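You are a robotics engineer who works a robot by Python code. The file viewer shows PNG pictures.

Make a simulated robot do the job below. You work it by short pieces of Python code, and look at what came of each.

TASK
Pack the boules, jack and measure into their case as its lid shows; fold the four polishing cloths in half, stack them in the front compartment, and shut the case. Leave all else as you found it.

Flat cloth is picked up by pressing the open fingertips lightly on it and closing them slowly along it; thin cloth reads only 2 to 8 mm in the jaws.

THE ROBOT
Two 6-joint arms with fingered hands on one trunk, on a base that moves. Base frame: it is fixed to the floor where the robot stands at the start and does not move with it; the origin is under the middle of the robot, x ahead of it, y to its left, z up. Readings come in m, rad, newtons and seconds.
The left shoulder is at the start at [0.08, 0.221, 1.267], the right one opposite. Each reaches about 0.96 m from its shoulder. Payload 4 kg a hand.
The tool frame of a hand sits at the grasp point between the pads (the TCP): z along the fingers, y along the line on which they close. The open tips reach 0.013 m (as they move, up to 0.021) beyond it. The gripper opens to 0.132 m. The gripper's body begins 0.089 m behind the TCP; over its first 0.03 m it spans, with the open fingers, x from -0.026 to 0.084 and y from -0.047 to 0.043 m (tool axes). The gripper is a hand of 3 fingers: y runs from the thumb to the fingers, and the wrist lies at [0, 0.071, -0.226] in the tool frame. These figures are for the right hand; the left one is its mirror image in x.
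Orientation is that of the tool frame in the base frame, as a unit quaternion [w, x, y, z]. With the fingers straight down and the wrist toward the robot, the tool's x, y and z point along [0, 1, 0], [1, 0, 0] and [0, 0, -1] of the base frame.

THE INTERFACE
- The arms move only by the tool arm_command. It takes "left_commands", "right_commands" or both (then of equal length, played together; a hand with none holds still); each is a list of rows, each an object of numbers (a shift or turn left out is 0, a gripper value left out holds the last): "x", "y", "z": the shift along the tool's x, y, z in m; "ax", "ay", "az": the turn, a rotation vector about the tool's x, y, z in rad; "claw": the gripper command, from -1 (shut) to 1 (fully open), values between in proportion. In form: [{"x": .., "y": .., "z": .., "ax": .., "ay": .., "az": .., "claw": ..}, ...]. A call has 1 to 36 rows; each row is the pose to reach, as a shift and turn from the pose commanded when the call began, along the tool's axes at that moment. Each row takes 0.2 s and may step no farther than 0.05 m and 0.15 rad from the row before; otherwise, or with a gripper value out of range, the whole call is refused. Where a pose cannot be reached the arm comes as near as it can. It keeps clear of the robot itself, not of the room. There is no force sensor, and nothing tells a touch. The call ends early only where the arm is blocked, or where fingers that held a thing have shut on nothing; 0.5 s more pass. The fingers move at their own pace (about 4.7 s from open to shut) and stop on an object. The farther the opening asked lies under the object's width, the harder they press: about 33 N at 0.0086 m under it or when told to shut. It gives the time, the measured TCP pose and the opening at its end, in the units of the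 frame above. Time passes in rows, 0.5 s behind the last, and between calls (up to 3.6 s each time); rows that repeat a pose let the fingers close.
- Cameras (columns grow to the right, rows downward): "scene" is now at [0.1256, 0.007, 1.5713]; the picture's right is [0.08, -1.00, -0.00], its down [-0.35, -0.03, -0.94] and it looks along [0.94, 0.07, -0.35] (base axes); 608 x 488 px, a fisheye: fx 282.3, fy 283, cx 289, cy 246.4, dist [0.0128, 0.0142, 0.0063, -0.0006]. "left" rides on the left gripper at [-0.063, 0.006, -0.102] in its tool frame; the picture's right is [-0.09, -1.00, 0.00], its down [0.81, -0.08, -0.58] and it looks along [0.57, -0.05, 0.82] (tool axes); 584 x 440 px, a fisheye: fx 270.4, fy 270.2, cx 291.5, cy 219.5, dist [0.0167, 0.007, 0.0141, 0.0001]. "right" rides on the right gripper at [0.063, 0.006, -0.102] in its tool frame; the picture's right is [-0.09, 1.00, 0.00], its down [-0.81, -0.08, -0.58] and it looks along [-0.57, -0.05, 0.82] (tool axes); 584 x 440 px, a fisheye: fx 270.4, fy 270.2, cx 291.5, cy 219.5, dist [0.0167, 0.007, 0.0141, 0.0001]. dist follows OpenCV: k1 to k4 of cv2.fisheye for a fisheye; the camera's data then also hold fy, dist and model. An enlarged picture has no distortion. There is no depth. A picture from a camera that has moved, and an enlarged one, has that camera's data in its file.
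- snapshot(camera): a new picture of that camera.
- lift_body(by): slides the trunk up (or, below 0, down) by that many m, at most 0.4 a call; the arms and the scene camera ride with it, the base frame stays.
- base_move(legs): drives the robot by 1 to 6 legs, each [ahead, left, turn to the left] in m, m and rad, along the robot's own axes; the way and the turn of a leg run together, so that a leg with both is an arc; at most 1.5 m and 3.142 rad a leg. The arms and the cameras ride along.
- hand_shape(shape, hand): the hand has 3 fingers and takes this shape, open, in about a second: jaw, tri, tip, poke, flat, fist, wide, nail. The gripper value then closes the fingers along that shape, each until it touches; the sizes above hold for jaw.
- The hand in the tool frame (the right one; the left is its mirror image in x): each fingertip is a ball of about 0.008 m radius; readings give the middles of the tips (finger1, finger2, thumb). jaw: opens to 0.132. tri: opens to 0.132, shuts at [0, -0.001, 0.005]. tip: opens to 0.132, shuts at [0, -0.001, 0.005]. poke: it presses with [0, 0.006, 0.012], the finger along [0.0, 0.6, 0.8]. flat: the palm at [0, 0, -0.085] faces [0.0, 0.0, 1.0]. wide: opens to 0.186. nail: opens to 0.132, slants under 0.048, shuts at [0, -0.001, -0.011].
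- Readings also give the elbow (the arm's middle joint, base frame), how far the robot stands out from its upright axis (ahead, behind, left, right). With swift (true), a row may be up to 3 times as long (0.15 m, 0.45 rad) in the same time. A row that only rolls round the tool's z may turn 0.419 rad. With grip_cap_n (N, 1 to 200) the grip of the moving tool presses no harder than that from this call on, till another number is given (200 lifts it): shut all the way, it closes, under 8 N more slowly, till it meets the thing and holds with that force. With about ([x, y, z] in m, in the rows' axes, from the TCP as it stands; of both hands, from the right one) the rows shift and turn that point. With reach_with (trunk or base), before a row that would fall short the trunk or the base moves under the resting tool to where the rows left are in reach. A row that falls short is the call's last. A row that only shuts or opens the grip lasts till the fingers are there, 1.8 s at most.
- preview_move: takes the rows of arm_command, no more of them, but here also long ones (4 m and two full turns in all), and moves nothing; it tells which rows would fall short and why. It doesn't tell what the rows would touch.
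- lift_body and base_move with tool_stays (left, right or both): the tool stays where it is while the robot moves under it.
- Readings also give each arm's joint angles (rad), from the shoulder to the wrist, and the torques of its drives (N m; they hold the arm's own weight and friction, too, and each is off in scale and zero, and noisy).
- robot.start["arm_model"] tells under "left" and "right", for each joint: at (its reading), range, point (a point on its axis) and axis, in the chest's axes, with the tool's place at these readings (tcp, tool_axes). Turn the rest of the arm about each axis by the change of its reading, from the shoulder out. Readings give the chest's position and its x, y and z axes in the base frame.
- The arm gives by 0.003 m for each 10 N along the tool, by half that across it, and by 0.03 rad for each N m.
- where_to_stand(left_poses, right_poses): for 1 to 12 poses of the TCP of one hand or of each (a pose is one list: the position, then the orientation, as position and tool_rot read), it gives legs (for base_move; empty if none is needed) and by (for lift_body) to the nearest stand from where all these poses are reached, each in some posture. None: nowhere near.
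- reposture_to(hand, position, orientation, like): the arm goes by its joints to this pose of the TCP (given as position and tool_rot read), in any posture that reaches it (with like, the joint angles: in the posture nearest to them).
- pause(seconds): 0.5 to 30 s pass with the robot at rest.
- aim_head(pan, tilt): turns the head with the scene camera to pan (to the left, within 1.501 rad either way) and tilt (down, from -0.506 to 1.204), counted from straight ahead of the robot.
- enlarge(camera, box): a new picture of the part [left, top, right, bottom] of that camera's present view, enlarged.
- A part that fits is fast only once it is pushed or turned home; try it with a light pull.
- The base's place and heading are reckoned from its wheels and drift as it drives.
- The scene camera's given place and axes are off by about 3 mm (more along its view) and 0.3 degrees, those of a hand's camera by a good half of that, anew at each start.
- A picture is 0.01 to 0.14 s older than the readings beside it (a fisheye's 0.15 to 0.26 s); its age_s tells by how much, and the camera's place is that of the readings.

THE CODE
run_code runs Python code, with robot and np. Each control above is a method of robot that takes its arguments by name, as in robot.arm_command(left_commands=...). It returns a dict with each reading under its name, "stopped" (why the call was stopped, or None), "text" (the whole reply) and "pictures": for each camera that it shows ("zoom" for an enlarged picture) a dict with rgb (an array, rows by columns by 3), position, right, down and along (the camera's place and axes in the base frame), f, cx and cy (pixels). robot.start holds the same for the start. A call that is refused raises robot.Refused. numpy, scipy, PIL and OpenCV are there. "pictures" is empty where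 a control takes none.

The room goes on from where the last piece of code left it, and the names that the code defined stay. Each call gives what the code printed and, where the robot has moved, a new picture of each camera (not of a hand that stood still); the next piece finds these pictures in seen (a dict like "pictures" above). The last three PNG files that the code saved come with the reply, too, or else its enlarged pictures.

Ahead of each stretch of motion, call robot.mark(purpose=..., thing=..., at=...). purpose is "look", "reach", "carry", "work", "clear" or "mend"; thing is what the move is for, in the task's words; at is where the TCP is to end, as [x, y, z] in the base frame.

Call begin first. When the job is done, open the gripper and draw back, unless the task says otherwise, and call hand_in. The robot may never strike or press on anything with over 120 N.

Request:
begin()

```text
The code runs in /workdir/runs/start0.
t: 0.0
left_position: [0.2821, 0.4281, 0.7645]
left_tool_rot: [-0.004, 0.685, 0.685, 0.247]
left_grip_width: 0.1319
left_shape: jaw
left_fingertips: [[-0.0122, 0.074, 0.0046], [0.0124, 0.0739, 0.0047], [0.0001, -0.0751, 0.0048]]
left_joint angles: [0.579, -0.384, 0.0, 2.306, -0.511, -2.005, -0.653]
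left_joint torques: [0.08, 1.43, 0.21, 7.02, -0.36, 0.07, 0.11]
left_elbow: [-0.008, 0.163, 0.905]
right_position: [0.2396, -0.2416, 1.3583]
right_tool_rot: [-0.001, 0.707, 0.707, -0.001]
right_grip_width: 0.1319
right_shape: jaw
right_fingertips: [[0.0119, 0.0742, 0.0049], [-0.0118, 0.0737, 0.0049], [-0.0007, -0.0752, 0.0038]]
right_joint angles: [0.091, 1.489, 0.0, 2.21, 0.061, 1.89, -0.049]
right_joint torques: [2.1, 16.15, 1.09, -3.98, 0.4, -0.79, 0.17]
right_elbow: [0.455, -0.255, 1.274]
trunk travel left (down, up): [-0.52, 0.32]
robot x, y, heading: [-0.0002, -0.0023, 0.006]
stands out: [0.53, 0.29, 0.45, 0.31]
chest position: [0.0023, 0.0, 1.2669]
chest axes: [[1.0, 0.0, -0.0018], [0.0, 1.0, 0.0], [0.0018, 0.0, 1.0]]
head pan, tilt: [0.075, 0.353]
at 0 s; pictures: scene, right, left
```

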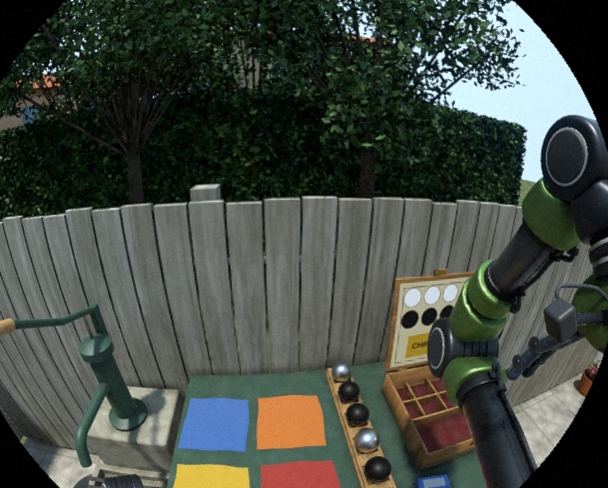

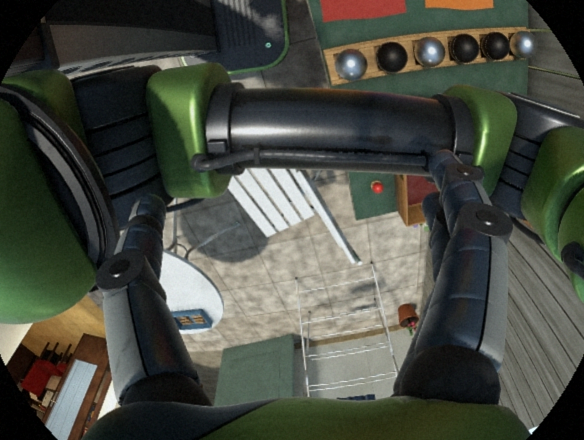

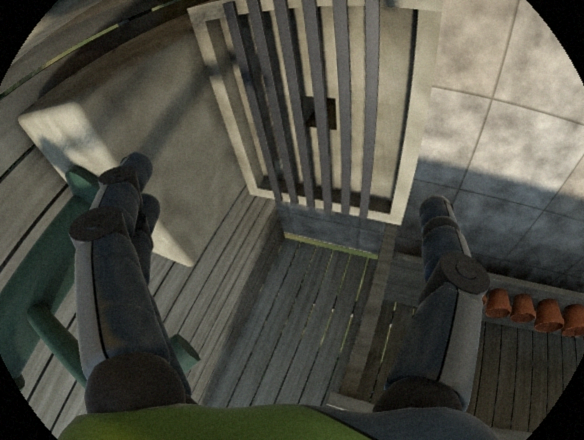

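```python
import json
print({k:(v if k not in('pictures','text') else None) for k,v in robot.start.items()})
robot.mark(purpose="look", thing="table with the case, boules and cloths", at=[0.24,-0.24,1.358])
r=robot.aim_head(pan=-0.1, tilt=0.95)
print(r['text'])
print({k:v for k,v in r['pictures']['scene'].items() if k!='rgb'} if r['pictures'] else None)
```

```text
{'stopped': None, 'text': None, 't': 0.0, 'left_position': [0.2821, 0.4281, 0.7645], 'left_tool_rot': [-0.004, 0.685, 0.685, 0.247], 'left_grip_width': 0.1319, 'left_shape': 'jaw', 'left_fingertips': [[-0.0122, 0.074, 0.0046], [0.0124, 0.0739, 0.0047], [0.0001, -0.0751, 0.0048]], 'left_joint angles': [0.579, -0.384, 0.0, 2.306, -0.511, -2.005, -0.653], 'left_joint torques': [0.08, 1.43, 0.21, 7.02, -0.36, 0.07, 0.11], 'left_elbow': [-0.008, 0.163, 0.905], 'right_position': [0.2396, -0.2416, 1.3583], 'right_tool_rot': [-0.001, 0.707, 0.707, -0.001], 'right_grip_width': 0.1319, 'right_shape': 'jaw', 'right_fingertips': [[0.0119, 0.0742, 0.0049], [-0.0118, 0.0737, 0.0049], [-0.0007, -0.0752, 0.0038]], 'right_joint angles': [0.091, 1.489, 0.0, 2.21, 0.061, 1.89, -0.049], 'right_joint torques': [2.1, 16.15, 1.09, -3.98, 0.4, -0.79, 0.17], 'right_elbow': [0.455, -0.255, 1.274], 'trunk travel left (down, up)': [-0.52, 0.32], 'robot x, y, heading': [-0.0002, -0.0023, 0.006], 'stands out': [0.53, 0.29, 0.45, 0.31], 'chest position': [0.0023, 0.0, 1.2669], 'chest axes': [[1.0, 0.0, -0.0018], [0.0, 1.0, 0.0], [0.0018, 0.0, 1.0]], 'head pan, tilt': [0.075, 0.353], 'pictures': None, 'arm_model': {'left': {'at': [0.5798, -0.3845, 0.0, 2.30471, -0.51086, -2.00521, -0.65345], 'range': [[-1.8675, 1.8675], [-1.15192, 2.16421], [0.0, 0.0], [0.03491, 2.56563], [-2.86234, 2.86234], [-2.00713, 2.00713], [-3.00197, 3.00197]], 'point':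 [[0.0776, 0.2209, 0.1039], [0.0777, 0.2209, 0.0003], [0.0426, 0.1977, -0.1041], [-0.0098, 0.1631, -0.3617], [0.087, 0.2265, -0.3597], [0.2697, 0.3462, -0.2798], [0.2455, 0.3674, -0.342]], 'axis': [[-0.0018, 0.0, 1.0], [0.5478, -0.8366, 0.001], [0.0, 0.0, 0.0], [0.5478, -0.8366, 0.001], [-0.7854, -0.5147, -0.3438], [0.6188, -0.638, -0.4583], [0.3456, -0.3028, 0.8882]], 'slides': [False, False, False, False, False, False, False], 'tcp': [0.2793, 0.4282, -0.5014], 'tool_axes': [[-0.0623, 0.937, 0.3437], [0.9394, -0.0612, 0.3373], [0.3371, 0.3439, -0.8764]]}, 'right': {'at': [0.09093, 1.48789, 0.0, 2.20906, 0.06109, 1.88984, -0.04974], 'range': [[-1.8675, 1.8675], [-1.15192, 2.16421], [0.0, 0.0], [0.03491, 2.56563], [-2.86234, 2.86234], [-2.00713, 2.00713], [-3.00197, 3.00197]], 'point': [[0.0776, -0.2208, 0.1039], [0.0777, -0.2208, 0.0003], [0.1894, -0.231, -0.0088], [0.453, -0.255, 0.0077], [0.4275, -0.2527, 0.1207], [0.305, -0.2416, 0.3181], [0.2601, -0.2415, 0.2643]], 'axis': [[0.0018, 0.0, -1.0], [-0.0908, -0.9959, -0.0001], [0.0, 0.0, 0.0], [-0.0908, -0.9959, -0.0001], [-0.5266, 0.0479, 0.8488], [-0.039, -0.9987, 0.0322], [-0.6411, 0.0003, -0.7674]], 'slides': [False, False, False, False, False, False, False], 'tcp': [0.2348, -0.2416, 0.0923], 'tool_axes': [[0.0008, 1.0, -0.0003], [1.0, -0.0008, 0.0022], [0.0022, -0.0003, -1.0]]}}}
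t: 1.4
left_position: [0.2819, 0.428, 0.764]
left_tool_rot: [-0.004, 0.685, 0.685, 0.247]
left_grip_width: 0.1319
left_shape: jaw
left_fingertips: [[-0.0122, 0.074, 0.0046], [0.0124, 0.0739, 0.0047], [0.0001, -0.0751, 0.0048]]
left_joint angles: [0.579, -0.386, 0.0, 2.304, -0.511, -2.005, -0.653]
left_joint torques: [0.03, 1.52, 0.23, 7.01, -0.35, 0.09, 0.08]
left_elbow: [-0.008, 0.163, 0.905]
right_position: [0.2395, -0.2419, 1.3585]
right_tool_rot: [-0.001, 0.708, 0.707, -0.001]
right_grip_width: 0.1319
right_shape: jaw
right_fingertips: [[0.0119, 0.0742, 0.0049], [-0.0118, 0.0737, 0.0049], [-0.0007, -0.0752, 0.0038]]
right_joint angles: [0.093, 1.489, 0.0, 2.208, 0.061, 1.89, -0.051]
right_joint torques: [1.94, 16.3, 1.41, -3.84, 0.37, -0.77, 0.15]
right_elbow: [0.455, -0.255, 1.274]
trunk travel left (down, up): [-0.52, 0.32]
robot x, y, heading: [-0.0002, -0.0023, 0.006]
stands out: [0.53, 0.29, 0.45, 0.31]
chest position: [0.0023, 0.0, 1.2669]
chest axes: [[1.0, 0.0, -0.0018], [0.0, 1.0, 0.0], [0.0018, 0.0, 1.0]]
head pan, tilt: [-0.101, 0.949]
None
at 1 s; pictures: scene
```

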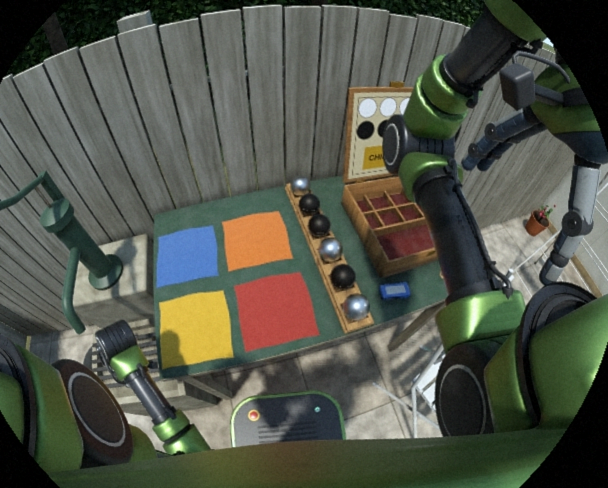

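```python
from PIL import Image
import cv2
def info(p): return {k:(np.round(v,4).tolist() if isinstance(v,(np.ndarray,list)) else v) for k,v in p.items() if k!='rgb'}
S0=robot.snapshot(camera="scene")['pictures']['scene']
print(info(S0))
def zoom(cam,box,name=None):
    r=robot.enlarge(camera=cam,box=box)
    p=r['pictures']['zoom']
    if name: Image.fromarray(p['rgb']).save(name)
    return p
Z1=zoom('scene',[330,70,470,210],'z1.png'); print(info(Z1),Z1['rgb'].shape)
Z2=zoom('scene',[270,160,460,350],'z2.png'); print(info(Z2))
Z3=zoom('scene',[140,190,340,390],'z3.png'); print(info(Z3))
```

```text
{'position': [0.1051, -0.0074, 1.5204], 'right': [-0.1003, -0.995, 0.0001], 'down': [-0.8097, 0.0816, -0.5811], 'along': [0.5782, -0.0584, -0.8138], 'f': 282.3, 'cx': 289.0, 'cy': 246.4, 'fy': 283.0, 'dist': [0.0128, 0.0142, 0.0063, -0.0006], 'model': 'fisheye', 'age_s': 0.221}
{'position': [0.1051, -0.0074, 1.5204], 'right': [-0.1003, -0.995, 0.0001], 'down': [-0.8097, 0.0816, -0.5811], 'along': [0.5782, -0.0584, -0.8138], 'f': 852.7, 'cx': -125.5, 'cy': 715.8, 'age_s': 0.221} (608, 608, 3)
{'position': [0.1051, -0.0074, 1.5204], 'right': [-0.1003, -0.995, 0.0001], 'down': [-0.8097, 0.0816, -0.5811], 'along': [0.5782, -0.0584, -0.8138], 'f': 765.8, 'cx': 54.5, 'cy': 273.9, 'age_s': 0.221}
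{'position': [0.1051, -0.0074, 1.5204], 'right': [-0.1003, -0.995, 0.0001], 'down': [-0.8097, 0.0816, -0.5811], 'along': [0.5782, -0.0584, -0.8138], 'f': 726.9, 'cx': 463.0, 'cy': 161.9, 'age_s': 0.221}
at 1 s; pictures: z1.png, z2.png, z3.png
```

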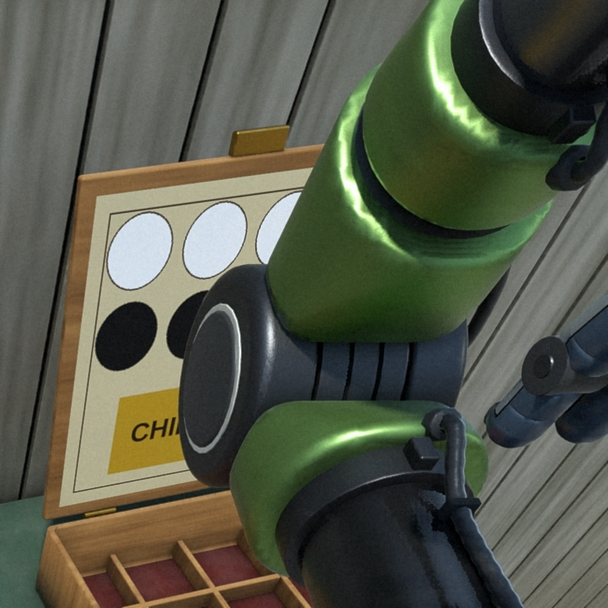

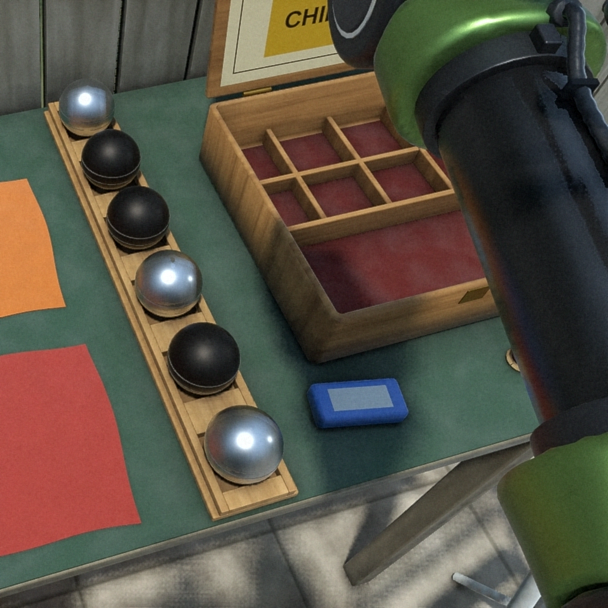

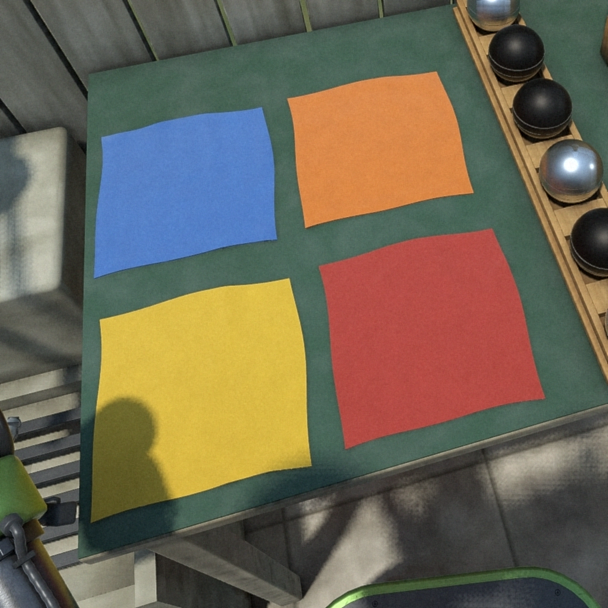

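```python
from scipy.spatial.transform import Rotation as Rot
def ray(p,u,v):
    x=(u-p['cx'])/p['f']; y=(v-p['cy'])/p.get('fy',p['f'])
    if p.get('model')=='fisheye':
        td=np.hypot(x,y); k=p['dist']; t=td
        for _ in range(20):
            t=t-(t*(1+k[0]*t**2+k[1]*t**4+k[2]*t**6+k[3]*t**8)-td)/(1+3*k[0]*t**2+5*k[1]*t**4+7*k[2]*t**6+9*k[3]*t**8)
        d=np.array([x/td*np.sin(t),y/td*np.sin(t),np.cos(t)]) if td>1e-9 else np.array([0,0,1.])
    else:
        d=np.array([x,y,1.]); d/=np.linalg.norm(d)
    R=np.array([p['right'],p['down'],p['along']]).T
    d=R@d
    return np.array(p['position'],float), d/np.linalg.norm(d)
def onz(p,u,v,z):
    o,d=ray(p,u,v); return o+d*(z-o[2])/d[2]
def proj(p,P):
    R=np.array([p['right'],p['down'],p['along']]); c=R@(np.array(P,float)-np.array(p['position']))
    if p.get('model')=='fisheye':
        r=np.hypot(c[0],c[1]); t=np.arctan2(r,c[2]); k=p['dist']
        td=t*(1+k[0]*t**2+k[1]*t**4+k[2]*t**6+k[3]*t**8)
        x,y=c[0]/r*td,c[1]/r*td
    else: x,y=c[0]/c[2],c[1]/c[2]
    return np.array([x*p['f']+p['cx'],y*p.get('fy',p['f'])+p['cy']])
def tri(obs):
    A=np.zeros((3,3));b=np.zeros(3);rs=[]
    for p,u,v in obs:
        o,d=ray(p,u,v);M=np.eye(3)-np.outer(d,d);A+=M;b+=M@o;rs.append((o,d))
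    X=np.linalg.solve(A,b)
    return X,[round(float(np.linalg.norm(np.cross(X-o,d))),4) for o,d in rs]
np.set_printoptions(precision=4,suppress=True,linewidth=160)
R0=robot.snapshot(camera='right')['pictures']['right']; print(info(R0))
ZR1=zoom('right',[310,0,550,120],'z1.png'); print(info(ZR1),ZR1['rgb'].shape)
ZR2=zoom('right',[335,150,455,250],'z2.png'); print(info(ZR2),ZR2['rgb'].shape)
```

```text
{'position': [0.2455, -0.179, 1.4601], 'right': [0.9956, -0.0933, -0.004], 'down': [-0.074, -0.8142, 0.5759], 'along': [-0.057, -0.5731, -0.8175], 'f': 270.4, 'cx': 291.5, 'cy': 219.5, 'fy': 270.2, 'dist': [0.0167, 0.007, 0.0141, 0.0001], 'model': 'fisheye', 'age_s': 0.187}
{'position': [0.2455, -0.179, 1.4601], 'right': [0.9956, -0.0933, -0.004], 'down': [-0.074, -0.8142, 0.5759], 'along': [-0.057, -0.5731, -0.8175], 'f': 281.7, 'cx': -20.4, 'cy': 604.0, 'age_s': 0.187} (584, 584, 3)
{'position': [0.2455, -0.179, 1.4601], 'right': [0.9956, -0.0933, -0.004], 'down': [-0.074, -0.8142, 0.5759], 'along': [-0.057, -0.5731, -0.8175], 'f': 1084.6, 'cx': -176.6, 'cy': 383.8, 'age_s': 0.187} (584, 584, 3)
at 1 s; pictures: z1.png, z2.png
```

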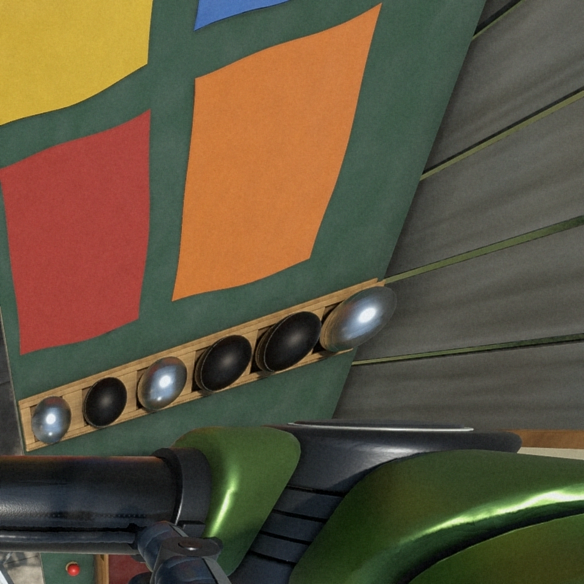

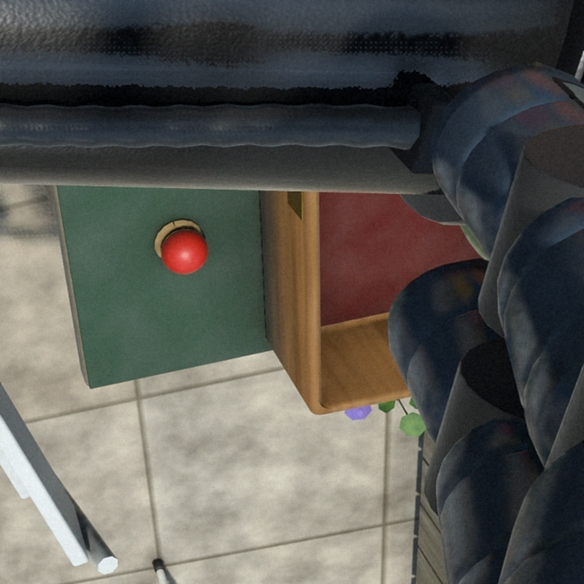

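```python
for n,a,b in [('oFL',(288,99),(380,4)),('oNL',(305,228),(196,77)),('oNR',(473,193),(173,301)),('oFR',(437,72),(311,259)),('rFL',(320,266),(150,110)),('rFR',(493,229),(139,319)),('rNR',(545,399),(21,354)),('bNR',(277,239),(195,30)),('yFR',(289,278),(148,65))]:
    print(n,tri([(Z3,*a),(ZR1,*b)]))
for a,b in [((244,444),(51,420)),((204,358),(104,402)),((169,284),(162,383)),((138,217),(224,364)),((111,159),(288,342)),((87,108),(359,316))]:
    print(tri([(Z2,*a),(ZR1,*b)]))
```

```text
oFL (array([0.7406, 0.1567, 0.7948]), [0.0028, 0.0028])
oNL (array([0.5437, 0.13  , 0.7951]), [0.0018, 0.0018])
oNR (array([ 0.5744, -0.0676,  0.7923]), [0.0014, 0.0014])
oFR (array([ 0.7768, -0.0402,  0.7882]), [0.0011, 0.0011])
rFL (array([0.4921, 0.1118, 0.7965]), [0.0019, 0.0019])
rFR (array([ 0.522 , -0.0847,  0.7947]), [0.0008, 0.0008])
rNR (array([ 0.3229, -0.1112,  0.798 ]), [0.0002, 0.0002])
bNR (array([0.5333, 0.1617, 0.7932]), [0.0019, 0.0019])
yFR (array([0.485 , 0.1472, 0.7882]), [0.002, 0.002])
(array([ 0.3707, -0.2119,  0.8486]), [0.0006, 0.0006])
(array([ 0.4613, -0.1933,  0.8528]), [0.0012, 0.0012])
(array([ 0.5566, -0.1762,  0.8484]), [0.0005, 0.0005])
(array([ 0.6563, -0.1599,  0.8422]), [0.0009, 0.0009])
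(array([ 0.745 , -0.1413,  0.8468]), [0.0015, 0.0015])
(array([ 0.8274, -0.1217,  0.8566]), [0.0005, 0.0005])
at 1 s; pictures: none, as the robot has not moved
```

```python
from scipy.optimize import least_squares
AM=robot.start['arm_model']
def fk(side,q,allpts=False):
    m=AM[side]; R=np.eye(3); t=np.zeros(3); pts=[]; axs=[]
    for i in range(7):
        p=np.array(m['point'][i]); a=np.array(m['axis'][i])
        pts.append(R@p+t); axs.append(R@a)
        if i==2: continue
        Ri=Rot.from_rotvec(a/np.linalg.norm(a)*(q[i]-m['at'][i])).as_matrix()
        t=t+R@(p-Ri@p); R=R@Ri
    P=R@np.array(m['tcp'])+t; M=R@np.array(m['tool_axes']).T
    return (P,M,np.array(pts),np.array(axs)) if allpts else (P,M)
def q2R(q): return Rot.from_quat([q[1],q[2],q[3],q[0]]).as_matrix()
def R2q(R):
    q=Rot.from_matrix(R).as_quat(); return [float(q[3]),float(q[0]),float(q[1]),float(q[2])]
IDX=[0,1,3,4,5,6]
def ik(side,Pc,Rc,q0):
    m=AM[side]; rg=np.array(m['range'])[IDX]
    def f(x):
        q=np.zeros(7); q[IDX]=x; P,M=fk(side,q)
        return np.r_[P-Pc,0.3*Rot.from_matrix(M@Rc.T).as_rotvec()]
    x0=np.clip(np.array(q0)[IDX],rg[:,0]+1e-4,rg[:,1]-1e-4)
    s=least_squares(f,x0,bounds=(rg[:,0],rg[:,1]),max_nfev=60)
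    q=np.zeros(7); q[IDX]=s.x
    return q,np.linalg.norm(s.fun)
CH=np.array([0.0023,0,1.2669])
def ikall(side,P,R,ch=None,n=14):
    ch=CH if ch is None else np.array(ch)
    rg=np.array(AM[side]['range']); out=[]; rng=np.random.default_rng(0)
    for k in range(n):
        q0=rng.uniform(rg[:,0],rg[:,1])*0.8
        q,e=ik(side,np.array(P)-ch,R,q0)
        if e<1e-3 and not any(np.abs(q-o).max()<0.05 for o in out): out.append(q)
    return out
def Rdown(yaw,tilt=0.0,roll=0.0):
    # tool y (thumb->fingers) heads along yaw; tilt about tool x; roll about tool y
    y=np.array([np.cos(yaw),np.sin(yaw),0]); z=np.array([0,0,-1.]); x=np.cross(y,z)
    R=np.array([x,y,z]).T
    return R@Rot.from_rotvec([tilt,0,0]).as_matrix()@Rot.from_rotvec([0,roll,0]).as_matrix()
P,M,pts,axs=fk('right',np.zeros(7),True); print(P,M,pts,axs,sep='\n')
for yaw in [0,45,90,135,180,-135,-90,-45]:
    for P in [(0.37,-0.21,0.85),(0.83,-0.12,0.85),(0.75,-0.4,0.85)]:
        print(yaw,P,[np.round(q[IDX],2).tolist() for q in ikall('right',P,Rdown(np.radians(yaw)),n=8)])
```

```text
[ 0.1702 -0.2209 -0.9349]
[[-0.      0.7648  0.6443]
 [ 1.      0.0001 -0.    ]
 [-0.0001  0.6443 -0.7648]]
[[ 0.0776 -0.2208  0.1039]
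 [ 0.0777 -0.2208  0.0003]
 [ 0.0779 -0.2208 -0.1122]
 [ 0.1163 -0.2208 -0.3746]
 [ 0.0785 -0.2208 -0.4842]
 [ 0.0789 -0.2209 -0.7168]
 [ 0.0791 -0.2208 -0.7868]]
[[ 0.0018  0.     -1.    ]
 [ 0.     -1.      0.0001]
 [ 0.      0.      0.    ]
 [ 0.     -1.      0.0001]
 [ 0.0018 -0.0001 -1.    ]
 [-0.     -1.      0.0001]
 [ 0.0019 -0.0001 -1.    ]]
0 (0.37, -0.21, 0.85) []
0 (0.83, -0.12, 0.85) []
0 (0.75, -0.4, 0.85) []
45 (0.37, -0.21, 0.85) []
45 (0.83, -0.12, 0.85) []
45 (0.75, -0.4, 0.85) []
90 (0.37, -0.21, 0.85) []
90 (0.83, -0.12, 0.85) []
90 (0.75, -0.4, 0.85) [[0.16, 0.99, 0.63, 2.45, 1.51, 1.41], [0.16, 0.99, 0.63, -0.69, -1.51, -1.73]]
135 (0.37, -0.21, 0.85) [[-0.25, -0.22, 2.46, 2.54, 1.79, 0.76], [-0.25, -0.22, 2.46, -0.6, -1.79, -2.38]]
135 (0.83, -0.12, 0.85) []
135 (0.75, -0.4, 0.85) [[0.21, 0.78, 1.03, 2.76, 1.23, 0.6], [0.21, 0.78, 1.03, -0.38, -1.23, -2.54]]
180 (0.37, -0.21, 0.85) []
180 (0.83, -0.12, 0.85) [[-0.15, 1.05, 0.51, -0.12, -0.88, -2.95]]
180 (0.75, -0.4, 0.85) []
-135 (0.37, -0.21, 0.85) [[0.16, -0.23, 2.47, -2.58, 1.75, -0.7]]
-135 (0.83, -0.12, 0.85) []
-135 (0.75, -0.4, 0.85) [[0.35, 0.9, 0.82, -2.51, 1.42, -1.14]]
-90 (0.37, -0.21, 0.85) []
-90 (0.83, -0.12, 0.85) []
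-90 (0.75, -0.4, 0.85) []
-45 (0.37, -0.21, 0.85) []
-45 (0.83, -0.12, 0.85) []
-45 (0.75, -0.4, 0.85) []
at 1 s; pictures: none, as the robot has not moved
```

```python
import time
# analytic-ish IK using the zero-pose geometry
def mk(side):
    P,M,pts,axs=fk(side,np.zeros(7),True); return dict(P=P,M=M,pts=pts,axs=axs)
G={s:mk(s) for s in('left','right')}
print(G['left']['P'],G['left']['M'],G['left']['pts'],G['left']['axs'],sep='\n')
def rz(a): c,s=np.cos(a),np.sin(a); return np.array([[c,-s,0],[s,c,0],[0,0,1]])
def ry(a): c,s=np.cos(a),np.sin(a); return np.array([[c,0,s],[0,1,0],[-s,0,c]])
def aik(side,P,R,ch,lim=True):
    g=G[side]; sh=g['pts'][1]; el=g['pts'][3]; w=g['pts'][5]
    wt=g['M'].T@(w-g['P']); W=np.array(P)-np.array(ch)+R@wt-sh
    s1=np.sign(g['axs'][0][2]); s5=np.sign(g['axs'][4][2]); s7=np.sign(g['axs'][6][2]); s6=np.sign(g['axs'][5][1])
    u=el-sh; f=w-el; L1=np.hypot(u[0],u[2]); L2=np.hypot(f[0],f[2])
    a1=np.arctan2(u[0],-u[2]); a2=np.arctan2(f[0],-f[2])
    out=[]; rg=np.array(AM[side]['range'])
    for flip in (0,1):
        yaw=np.arctan2(W[1],W[0]); r=np.hypot(W[0],W[1])
        if flip: yaw=yaw-np.pi*np.sign(yaw); r=-r
        D=np.hypot(r,W[2]); c=(D*D-L1*L1-L2*L2)/(2*L1*L2)
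        if abs(c)>1: continue
        for sg in (1,-1):
            b=sg*np.arccos(c); th=np.arctan2(r,-W[2])-np.arctan2(L2*np.sin(b),L1+L2*np.cos(b))
            q2=th-a1; q4=b+a1-a2
            Rf=rz(yaw)@ry(-(q2+q4)); Q=Rf.T@R@g['M'].T
            be=np.arccos(np.clip(Q[2,2],-1,1))
            for s in (1,-1):
                al=np.arctan2(s*Q[1,2],s*Q[0,2]); ga=np.arctan2(s*Q[2,1],-s*Q[2,0])
                q=np.array([yaw*s1,q2,0,q4,al*s5,s*be*s6,ga*s7])
                mg=np.min(np.minimum(q-rg[:,0],rg[:,1]-q)[IDX])
                if mg>0 or not lim: out.append((q,mg))
    return out
r=robot.start
for s in('left','right'):
    print([ (np.round(q,2),round(m,2)) for q,m in aik(s,r[s+'_position'],q2R(r[s+'_tool_rot']),CH,False) if m>-0.05])
for dz in (0.0,0.1,0.2,0.3):
  print('lift',dz)
  for yaw in range(-180,180,30):
    row=''
    for x in np.arange(0.25,0.9,0.05):
        so=aik('right',(x,-0.22,0.82),Rdown(np.radians(yaw)),CH+[0,0,dz])
        a=max([m for q,m in so if q[5]<0],default=-1); b=max([m for q,m in so if q[5]>0],default=-1)
        row+=' '+('N' if a>0.1 else 'n' if a>0 else '.')+('P' if b>0.1 else 'p' if b>0 else '.')
    print('%5d'%yaw,row)
```

```text
[ 0.1703  0.2209 -0.9348]
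[[ 0.0003  0.7649  0.6441]
 [ 1.     -0.0002 -0.0001]
 [ 0.0001  0.6441 -0.7649]]
[[ 0.0776  0.2209  0.1039]
 [ 0.0777  0.2209  0.0003]
 [ 0.0779  0.2209 -0.1123]
 [ 0.1164  0.2209 -0.3746]
 [ 0.0787  0.2209 -0.484 ]
 [ 0.0791  0.2208 -0.7166]
 [ 0.0792  0.2208 -0.7866]]
[[-0.0018  0.      1.    ]
 [-0.0001 -1.      0.    ]
 [ 0.      0.      0.    ]
 [-0.0001 -1.      0.    ]
 [-0.0018  0.      1.    ]
 [-0.0002 -1.     -0.0001]
 [-0.0018 -0.      1.    ]]
[(array([ 0.57, -0.38,  0.  ,  2.3 , -0.51, -2.01, -0.65]), np.float64(-0.0)), (array([ 0.57, -0.38,  0.  ,  2.3 ,  2.63,  2.01,  2.49]), np.float64(-0.0))]
[(array([ 0.09,  1.48,  0.  ,  2.21,  0.06,  1.9 , -0.05]), np.float64(0.11))]
lift 0.0
 -180  .. .. .. .. .. .. .. .. .. .. .. .. ..
 -150  .. .. np NP NP NP Np Np Np Np NP NP ..
 -120  .. np NP NP NP NP NP NP NP NP NP .. ..
  -90  .. .. .. .. .. .. .. np NP NP NP .. ..
  -60  .. .. .. .. .. .. .. .. .. .. .. .. ..
  -30  .. .. .. .. .. .. .. .. .. .. .. .. ..
    0  .. .. .. .. .. .. .. .. .. .. .. .. ..
   30  .. .. .. .. .. .. .. .. .. .. .. .. ..
   60  .. .. .. .. .. .. .. .. .. .. .. .. ..
   90  .. .. .. .. .. .. .. np NP NP NP .. ..
  120  .. np NP NP NP NP NP NP NP NP NP .. ..
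  150  .. .. np NP NP NP NP Np Np Np NP NP ..
lift 0.1
 -180  .. .. .. .. .. .. .. .. .. .. .. .. ..
 -150  NP NP NP NP NP NP NP NP NP NP NP .. ..
 -120  NP NP NP NP NP NP NP NP NP NP NP .. ..
  -90  np np np np NP NP NP NP NP NP .. .. ..
  -60  .. .. .. .. .. .. .. .. NP .. .. .. ..
  -30  .. .. .. .. .. .. .. .. .. .. .. .. ..
    0  .. .. .. .. .. .. .. .. .. .. .. .. ..
   30  .. .. .. .. .. .. .. .. .. .. .. .. ..
   60  .. .. .. .. .. .. .. .. np .. .. .. ..
   90  np np np np NP NP NP NP NP NP .. .. ..
  120  NP NP NP NP NP NP NP NP NP NP NP .. ..
  150  NP NP NP NP NP NP NP NP NP NP NP .. ..
lift 0.2
 -180  .. .. .. .. .. .. .. .. .. .. .. .. ..
 -150  NP NP NP NP NP NP NP NP NP NP .. .. ..
 -120  NP NP NP NP NP NP NP NP NP .. .. .. ..
  -90  NP NP NP NP NP NP NP NP NP .. .. .. ..
  -60  np np np np np np NP NP .. .. .. .. ..
  -30  .. .. .. .. .. .. np Np .. .. .. .. ..
    0  .. .. .. .. .. .. .. .. .. .. .. .. ..
   30  .. .. .. .. .. .. np Np .. .. .. .. ..
   60  np np np np np np NP NP .. .. .. .. ..
   90  NP NP NP NP NP NP NP NP NP .. .. .. ..
  120  NP NP NP NP NP NP NP NP NP .. .. .. ..
  150  NP NP NP NP NP NP NP NP NP NP .. .. ..
lift 0.3
 -180  .. .. .. .. .. .. .. .. .. .. .. .. ..
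 -150  NP NP NP NP NP NP NP NP .. .. .. .. ..
 -120  NP NP NP NP NP NP NP NP .. .. .. .. ..
  -90  NP NP NP NP NP NP NP .. .. .. .. .. ..
  -60  NP NP NP NP NP NP .. .. .. .. .. .. ..
  -30  N. N. Np Np Np Np .. .. .. .. .. .. ..
    0  n. n. n. n. N. N. .. .. .. .. .. .. ..
   30  N. N. N. Np Np Np .. .. .. .. .. .. ..
   60  NP NP NP NP NP NP .. .. .. .. .. .. ..
   90  NP NP NP NP NP NP NP .. .. .. .. .. ..
  120  NP NP NP NP NP NP NP NP .. .. .. .. ..
  150  NP NP NP NP NP NP NP NP .. .. .. .. ..
at 1 s; pictures: none, as the robot has not moved
```

```python
def projN(p,P):
    R=np.array([p['right'],p['down'],p['along']]); c=(np.array(P,float)-np.array(p['position']))@R.T
    if p.get('model')=='fisheye':
        r=np.hypot(c[...,0],c[...,1])+1e-12; t=np.arctan2(r,c[...,2]); k=p['dist']
        td=t*(1+k[0]*t**2+k[1]*t**4+k[2]*t**6+k[3]*t**8)
        x,y=c[...,0]/r*td,c[...,1]/r*td
    else: x,y=c[...,0]/c[...,2],c[...,1]/c[...,2]
    return x*p['f']+p['cx'],y*p.get('fy',p['f'])+p['cy']
def topview(p,z,x0,x1,y0,y1,res=0.0015,grid=0.1,name=None):
    xs=np.arange(x1,x0,-res); ys=np.arange(y1,y0,-res)
    X,Y=np.meshgrid(xs,ys,indexing='ij'); P=np.stack([X,Y,np.full_like(X,z)],-1)
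    u,v=projN(p,P); im=cv2.remap(np.ascontiguousarray(p['rgb']),u.astype(np.float32),v.astype(np.float32),cv2.INTER_CUBIC)
    if grid:
        ov=im.copy()
        for x in np.arange(np.ceil(x0/grid)*grid,x1,grid):
            j=int(round((x1-x)/res)); cv2.line(ov,(0,j),(im.shape[1],j),(255,255,255),1); cv2.putText(im,'%.2f'%x,(2,j-2),0,0.4,(255,255,0),1)
        for y in np.arange(np.ceil(y0/grid)*grid,y1,grid):
            j=int(round((y1-y)/res)); cv2.line(ov,(j,0),(j,im.shape[0]),(255,255,255),1); cv2.putText(im,'%.2f'%y,(j+2,12),0,0.4,(255,255,0),1)
        im=cv2.addWeighted(im,0.7,ov,0.3,0)
    if name: Image.fromarray(im).save(name)
    return im
topview(S0,0.792,0.1,1.0,-0.8,0.55,name='z1.png')
topview(S0,0.25,-0.1,1.0,-0.8,0.55,name='z2.png')
print('jack',onz(ZR2,184,250,0.81),'table corner',onz(ZR2,92,386,0.792),onz(ZR2,58,190,0.792),'case corner',onz(ZR2,270,348,0.792))
```

```text
jack [ 0.4523 -0.547   0.81  ] table corner [ 0.4003 -0.6677  0.792 ] [ 0.3699 -0.5037  0.792 ] case corner [ 0.5288 -0.645   0.792 ]
at 1 s; pictures: z1.png, z2.png
```

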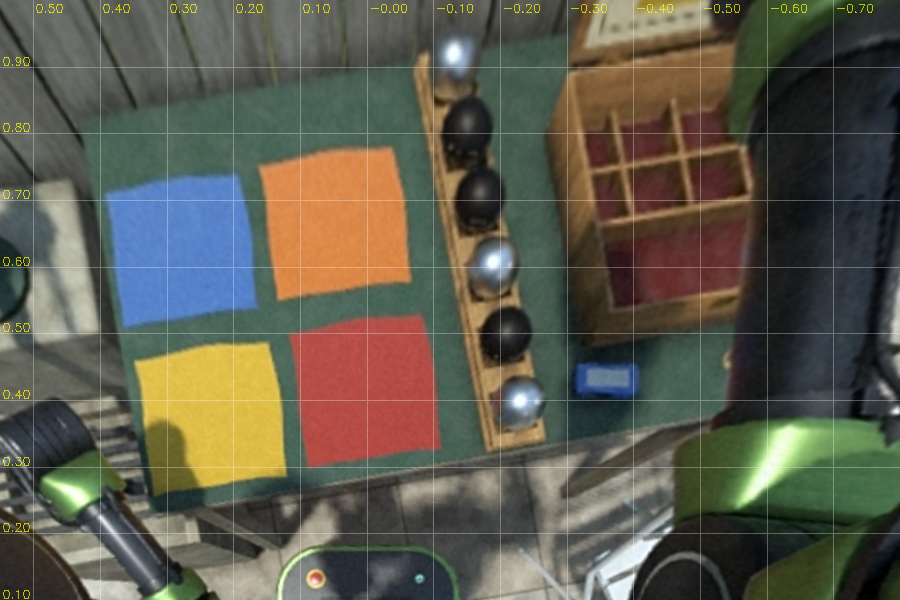

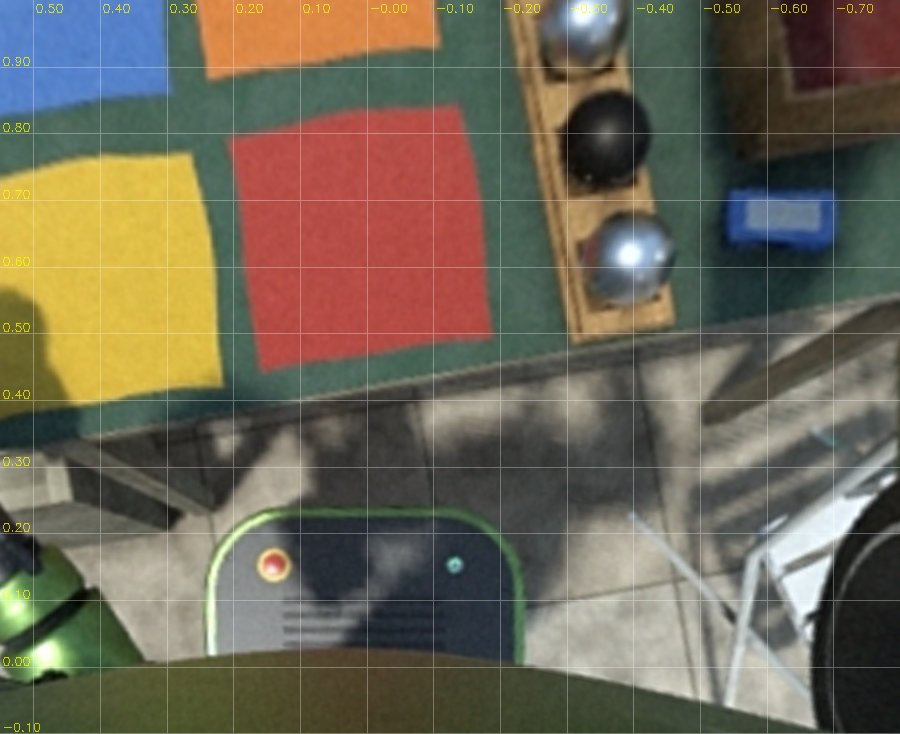

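```python
Image.fromarray(cv2.resize(R0['rgb'],None,fx=2,fy=2,interpolation=cv2.INTER_CUBIC)).save('z1.png')
ZR3=zoom('right',[40,0,300,110],'z2.png'); print(info(ZR3))
im=R0['rgb'].copy(); im=cv2.resize(im,None,fx=2,fy=2,interpolation=cv2.INTER_CUBIC)
for x,c in((0.0,(255,0,0)),(0.05,(255,255,0)),(0.1,(0,255,255)),(0.15,(255,0,255))):
  for y in(-0.1,0.1):
    for z in np.arange(0.25,1.15,0.05):
        u,v=proj(R0,(x,y,z))*2
        cv2.circle(im,(int(u),int(v)),4 if abs(z-0.8)<0.01 else 2,c,-1)
Image.fromarray(im[:450,:800]).save('z3.png')
```

```text
{'position': [0.2455, -0.179, 1.4601], 'right': [0.9956, -0.0933, -0.004], 'down': [-0.074, -0.8142, 0.5759], 'along': [-0.057, -0.5731, -0.8175], 'f': 267.4, 'cx': 573.2, 'cy': 573.2, 'age_s': 0.187}
at 1 s; pictures: z1.png, z2.png, z3.png
```

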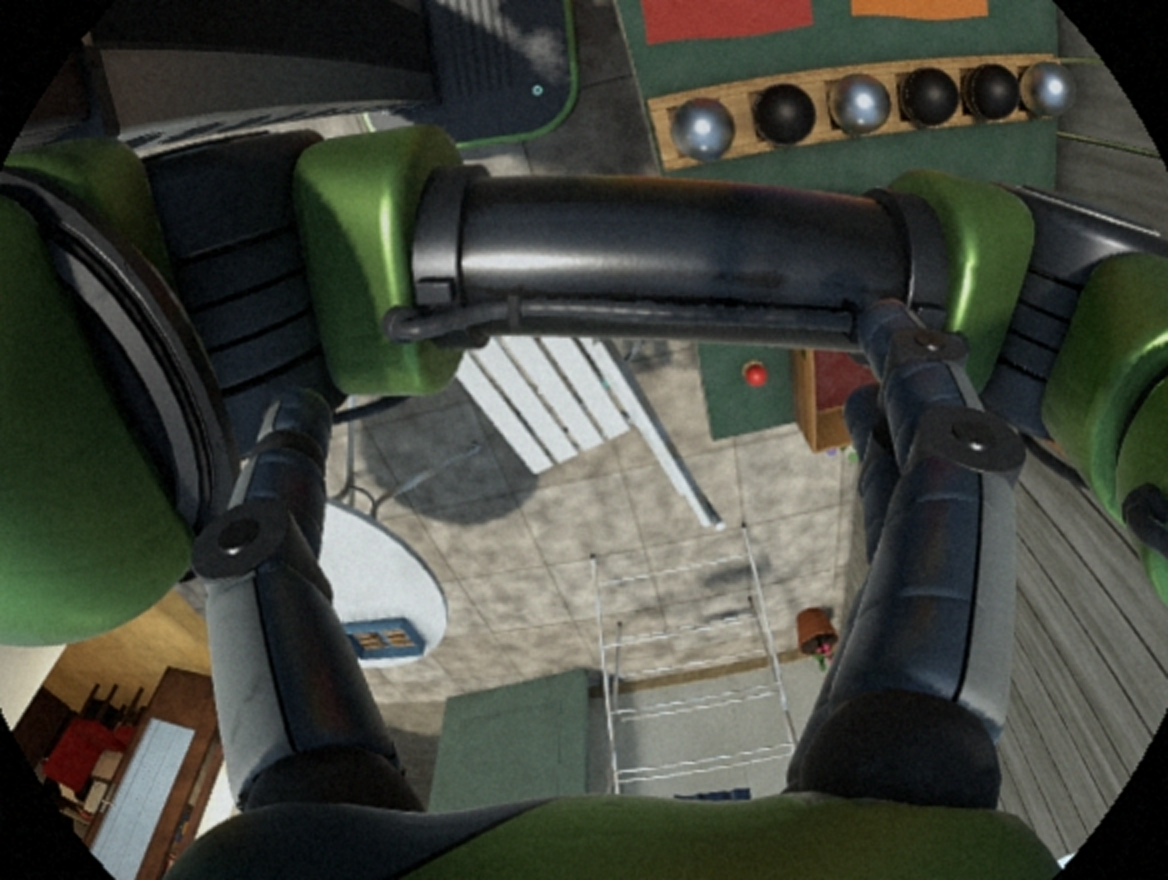

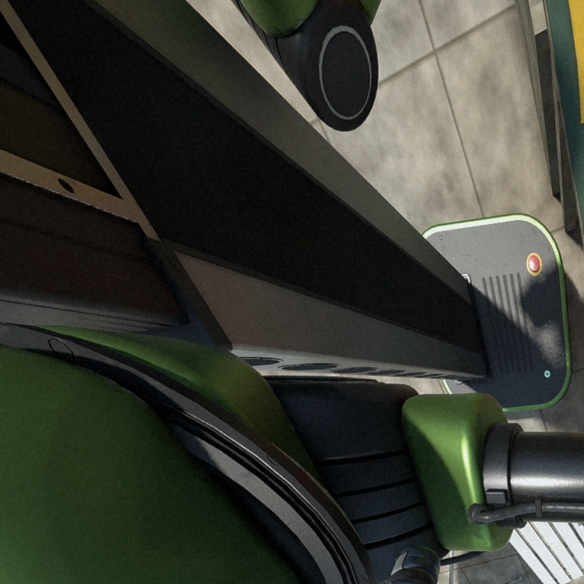

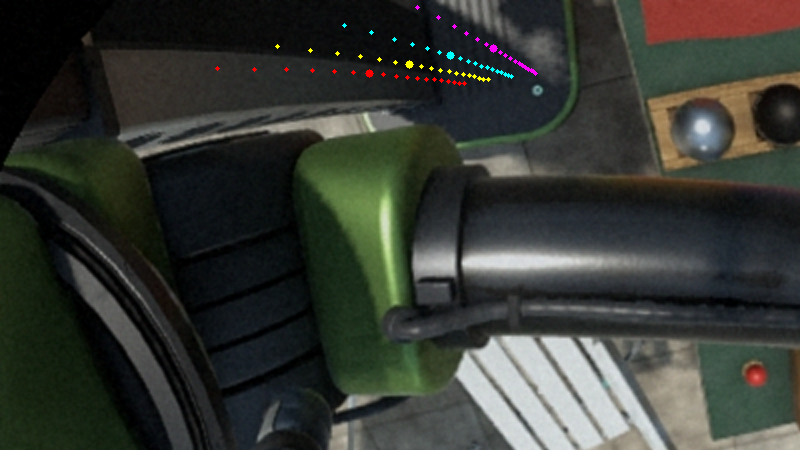

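```python
TH=np.radians(9.5)
def uv2(u,v,z=0): return rz(TH)@np.array([u,v,z])
def solve(side,P,R,base,lift,fam=-1):
    Rb=rz(base[2]); Pb=Rb.T@(np.array(P)-np.array([base[0],base[1],0])); 
    so=[(q,m) for q,m in aik(side,Pb,Rb.T@R,CH+[0,0,lift],False) if q[5]*fam>0 and q[3]>0 and abs(q[0])<1.9]
    if not so: return None,-9
    return max(so,key=lambda a:a[1])
bou=[(0.3707,-0.2119),(0.4613,-0.1933),(0.5566,-0.1762),(0.6563,-0.1599),(0.745,-0.1413),(0.8274,-0.1217)]
poses=[]
for b in bou:
    for z in(0.845,0.97): poses.append(((b[0],b[1],z),Rdown(np.radians(101))))
for u in(0.6,0.69):
    for v in(-0.455,-0.54,-0.62,-0.69):
        for z in(0.84,0.97): poses.append((uv2(u,v,z),Rdown(np.radians(99))))
poses.append(((0.45,-0.547,0.81),Rdown(np.radians(99))))
res=[]
for u in np.arange(0.0,0.26,0.04):
  for v in np.arange(-0.3,0.01,0.05):
    for lift in(0.08,0.12,0.16,0.2,0.24):
        b=uv2(u,v); ms=[solve('right',P,R,(b[0],b[1],TH),lift)[1] for P,R in poses]
        res.append((round(min(ms),2),round(u,2),round(v,2),lift,int(np.argmin(ms))))
res.sort(reverse=True); print(*res[:25],sep='\n')
```

```text
(np.float64(-0.0), np.float64(0.2), np.float64(-0.0), 0.2, 1)
(np.float64(-0.02), np.float64(0.16), np.float64(-0.05), 0.24, 1)
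(np.float64(-0.03), np.float64(0.24), np.float64(-0.0), 0.24, 1)
(np.float64(-0.09), np.float64(0.16), np.float64(-0.0), 0.16, 1)
(np.float64(-0.12), np.float64(0.24), np.float64(-0.0), 0.2, 1)
(np.float64(-0.12), np.float64(0.2), np.float64(-0.0), 0.16, 1)
(np.float64(-0.12), np.float64(0.2), np.float64(-0.05), 0.24, 1)
(np.float64(-0.12), np.float64(0.16), np.float64(-0.05), 0.2, 1)
(np.float64(-0.14), np.float64(0.12), np.float64(-0.0), 0.12, 1)
(np.float64(-0.17), np.float64(0.12), np.float64(-0.05), 0.16, 1)
(np.float64(-0.2), np.float64(0.24), np.float64(-0.05), 0.24, 1)
(np.float64(-0.2), np.float64(0.16), np.float64(-0.0), 0.12, 1)
(np.float64(-0.2), np.float64(0.08), np.float64(-0.0), 0.08, 3)
(np.float64(-0.21), np.float64(0.24), np.float64(-0.0), 0.16, 1)
(np.float64(-0.22), np.float64(0.2), np.float64(-0.05), 0.2, 1)
(np.float64(-0.22), np.float64(0.16), np.float64(-0.05), 0.16, 1)
(np.float64(-0.22), np.float64(0.16), np.float64(-0.1), 0.24, 1)
(np.float64(-0.23), np.float64(0.12), np.float64(-0.0), 0.08, 1)
(np.float64(-0.24), np.float64(0.2), np.float64(-0.0), 0.12, 1)
(np.float64(-0.25), np.float64(0.08), np.float64(-0.05), 0.12, 1)
(np.float64(-0.27), np.float64(0.24), np.float64(-0.05), 0.2, 1)
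(np.float64(-0.28), np.float64(0.12), np.float64(-0.05), 0.12, 1)
(np.float64(-0.3), np.float64(0.2), np.float64(-0.1), 0.24, 1)
(np.float64(-0.3), np.float64(0.16), np.float64(-0.0), 0.08, 1)
(np.float64(-0.31), np.float64(0.24), np.float64(-0.0), 0.12, 1)
at 1 s; pictures: none, as the robot has not moved
```

```python
def mkposes(yb,yc):
    poses=[]
    for b in bou:
        for z in(0.845,0.95): poses.append(((b[0],b[1],z),Rdown(np.radians(yb))))
    for u in(0.6,0.69):
        for v in(-0.455,-0.54,-0.62,-0.69):
            for z in(0.84,0.95): poses.append((uv2(u,v,z),Rdown(np.radians(yc))))
    return poses
for yb,yc in((130,125),(140,140)):
  poses=mkposes(yb,yc); res=[]
  for u in np.arange(0.04,0.26,0.04):
    for v in np.arange(-0.25,0.01,0.05):
      for lift in(0.08,0.12,0.16,0.2,0.24):
        b=uv2(u,v); ms=[solve('right',P,R,(b[0],b[1],TH),lift)[1] for P,R in poses]
        res.append((round(float(min(ms)),2),round(float(u),2),round(float(v),2),lift,int(np.argmin(ms))))
  res.sort(reverse=True); print(yb,yc,*res[:14],sep='\n')
```

```text
130
125
(0.2, 0.16, -0.05, 0.24, 1)
(0.11, 0.12, -0.05, 0.2, 1)
(0.08, 0.16, -0.05, 0.2, 1)
(0.07, 0.12, -0.1, 0.2, 1)
(0.06, 0.2, -0.0, 0.24, 19)
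(0.06, 0.16, -0.0, 0.2, 1)
(0.05, 0.08, -0.1, 0.16, 1)
(0.04, 0.2, -0.0, 0.2, 1)
(0.04, 0.2, -0.05, 0.24, 1)
(0.04, 0.16, -0.1, 0.24, 1)
(0.04, 0.08, -0.05, 0.16, 1)
(-0.01, 0.12, -0.05, 0.16, 1)
(-0.03, 0.12, -0.0, 0.16, 1)
(-0.03, 0.12, -0.1, 0.16, 1)
140
140
(0.06, 0.08, -0.1, 0.2, 19)
(0.05, 0.08, -0.1, 0.16, 19)
(0.03, 0.04, -0.1, 0.12, 1)
(0.02, 0.12, -0.1, 0.24, 19)
(0.02, 0.12, -0.15, 0.2, 1)
(0.01, 0.08, -0.15, 0.16, 1)
(0.0, 0.12, -0.1, 0.2, 19)
(-0.01, 0.16, -0.15, 0.24, 1)
(-0.01, 0.12, -0.1, 0.16, 19)
(-0.01, 0.04, -0.05, 0.12, 1)
(-0.02, 0.08, -0.05, 0.16, 19)
(-0.03, 0.08, -0.1, 0.12, 1)
(-0.05, 0.16, -0.1, 0.24, 19)
(-0.06, 0.16, -0.1, 0.2, 19)
at 1 s; pictures: none, as the robot has not moved
```

```python
def touv(P): return rz(-TH)@np.array(P)
print(tri([(S0,254,415),(ZR3,534,265)]),tri([(S0,317,410),(ZR3,547,374)]))
Z4=zoom('scene',[150,340,290,460],'z1.png')
Z5=zoom('scene',[320,280,480,440],'z2.png')
print(info(Z4),info(Z5))
print('leg L',touv(onz(Z3,300,572,0)),touv(onz(Z3,296,600,0)),'leg R',touv(onz(Z2,345,567,0)),touv(onz(Z2,352,586,0)))
for z in(0.2,0.25,0.3): print(z,onz(S0,231,430,z),onz(S0,345,425,z),onz(S0,288,392,z))
```

```text
(array([0.1505, 0.1362, 0.2363]), [0.003, 0.003]) (array([ 0.1482, -0.1354,  0.2219]), [0.0019, 0.0019])
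{'position': [0.1051, -0.0074, 1.5204], 'right': [-0.1003, -0.995, 0.0001], 'down': [-0.8097, 0.0816, -0.5811], 'along': [0.5782, -0.0584, -0.8138], 'f': 900.7, 'cx': 600.8, 'cy': -308.8, 'age_s': 0.221} {'position': [0.1051, -0.0074, 1.5204], 'right': [-0.1003, -0.995, 0.0001], 'down': [-0.8097, 0.0816, -0.5811], 'along': [0.5782, -0.0584, -0.8138], 'f': 716.2, 'cx': -78.9, 'cy': -85.9, 'age_s': 0.221}
leg L [0.3377 0.2206 0.    ] [0.2956 0.2335 0.    ] leg R [ 0.3377 -0.666   0.    ] [ 0.3028 -0.6622  0.    ]
0.2 [0.0899 0.2488 0.2   ] [ 0.0632 -0.2502  0.2   ] [ 0.2479 -0.0174  0.2   ]
0.25 [0.0904 0.2391 0.25  ] [ 0.0648 -0.241   0.25  ] [ 0.2425 -0.0171  0.25  ]
0.3 [0.091  0.2294 0.3   ] [ 0.0664 -0.2318  0.3   ] [ 0.2371 -0.0167  0.3   ]
at 1 s; pictures: z1.png, z2.png
```

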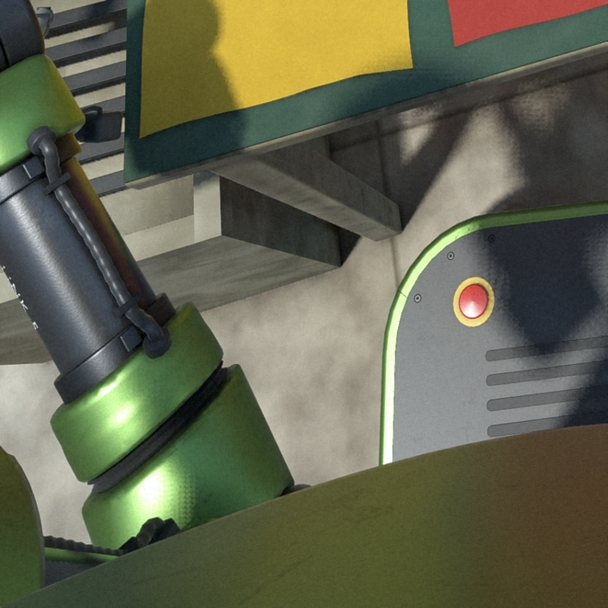

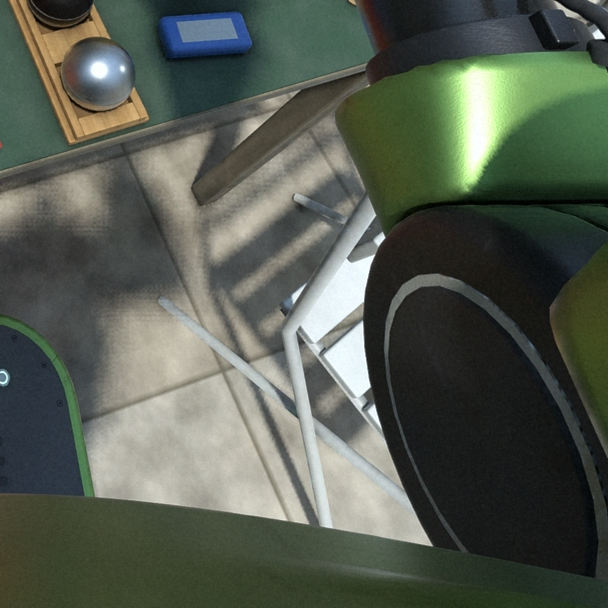

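```python
ST={}
def upd(r):
    ST.update({k:v for k,v in r.items() if k not in('pictures','text')}); return r
def brief(r=None,sides=('left','right')):
    r=r or ST
    print('t',r['t'],'stopped',r.get('stopped'),'base',r['robot x, y, heading'],'chest',r['chest position'])
    for s in sides: print(s,r[s+'_position'],r[s+'_tool_rot'],'w',r[s+'_grip_width'],'q',r[s+'_joint angles'])
robot.mark(purpose="reach", thing="boules", at=[0.42,-0.28,1.56])
r=upd(robot.lift_body(by=0.2)); brief()
S1=robot.snapshot(camera='scene')['pictures']['scene']
r=upd(robot.base_move(legs=[[0.138,-0.087,0.16]])); brief(); print(r['text'][:300])
```

```text
t 4.3 stopped None base [-0.0002, -0.0023, 0.006] chest [0.0023, -0.0001, 1.467]
left [0.2817, 0.4283, 0.963] [-0.004, 0.685, 0.685, 0.247] w 0.1319 q [0.581, -0.386, 0.0, 2.3, -0.511, -2.002, -0.653]
right [0.2395, -0.2413, 1.5568] [-0.001, 0.707, 0.707, -0.001] w 0.1319 q [0.089, 1.484, 0.0, 2.213, 0.059, 1.888, -0.049]
t 6.7 stopped None base [0.1388, -0.0739, 0.158] chest [0.1424, -0.0762, 1.467]
left [0.3527, 0.3897, 0.9645] [-0.023, 0.63, 0.736, 0.246] w 0.1319 q [0.579, -0.386, 0.0, 2.306, -0.511, -2.005, -0.653]
right [0.414, -0.2783, 1.5582] [0.0, 0.651, 0.759, 0.0] w 0.1319 q [0.093, 1.487, 0.0, 2.21, 0.061, 1.89, -0.051]
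t: 6.7
left_position: [0.3527, 0.3897, 0.9645]
left_tool_rot: [-0.023, 0.63, 0.736, 0.246]
left_grip_width: 0.1319
left_shape: jaw
left_fingertips: [[-0.0122, 0.074, 0.0046], [0.0124, 0.0739, 0.0047], [0.0001, -0.0751, 0.0048]]
left_joint angles: [0.579, -0.386, 0.0, 2.306, -0.511, -2.005, -0.653]
l
at 7 s; pictures: scene, right, left
```

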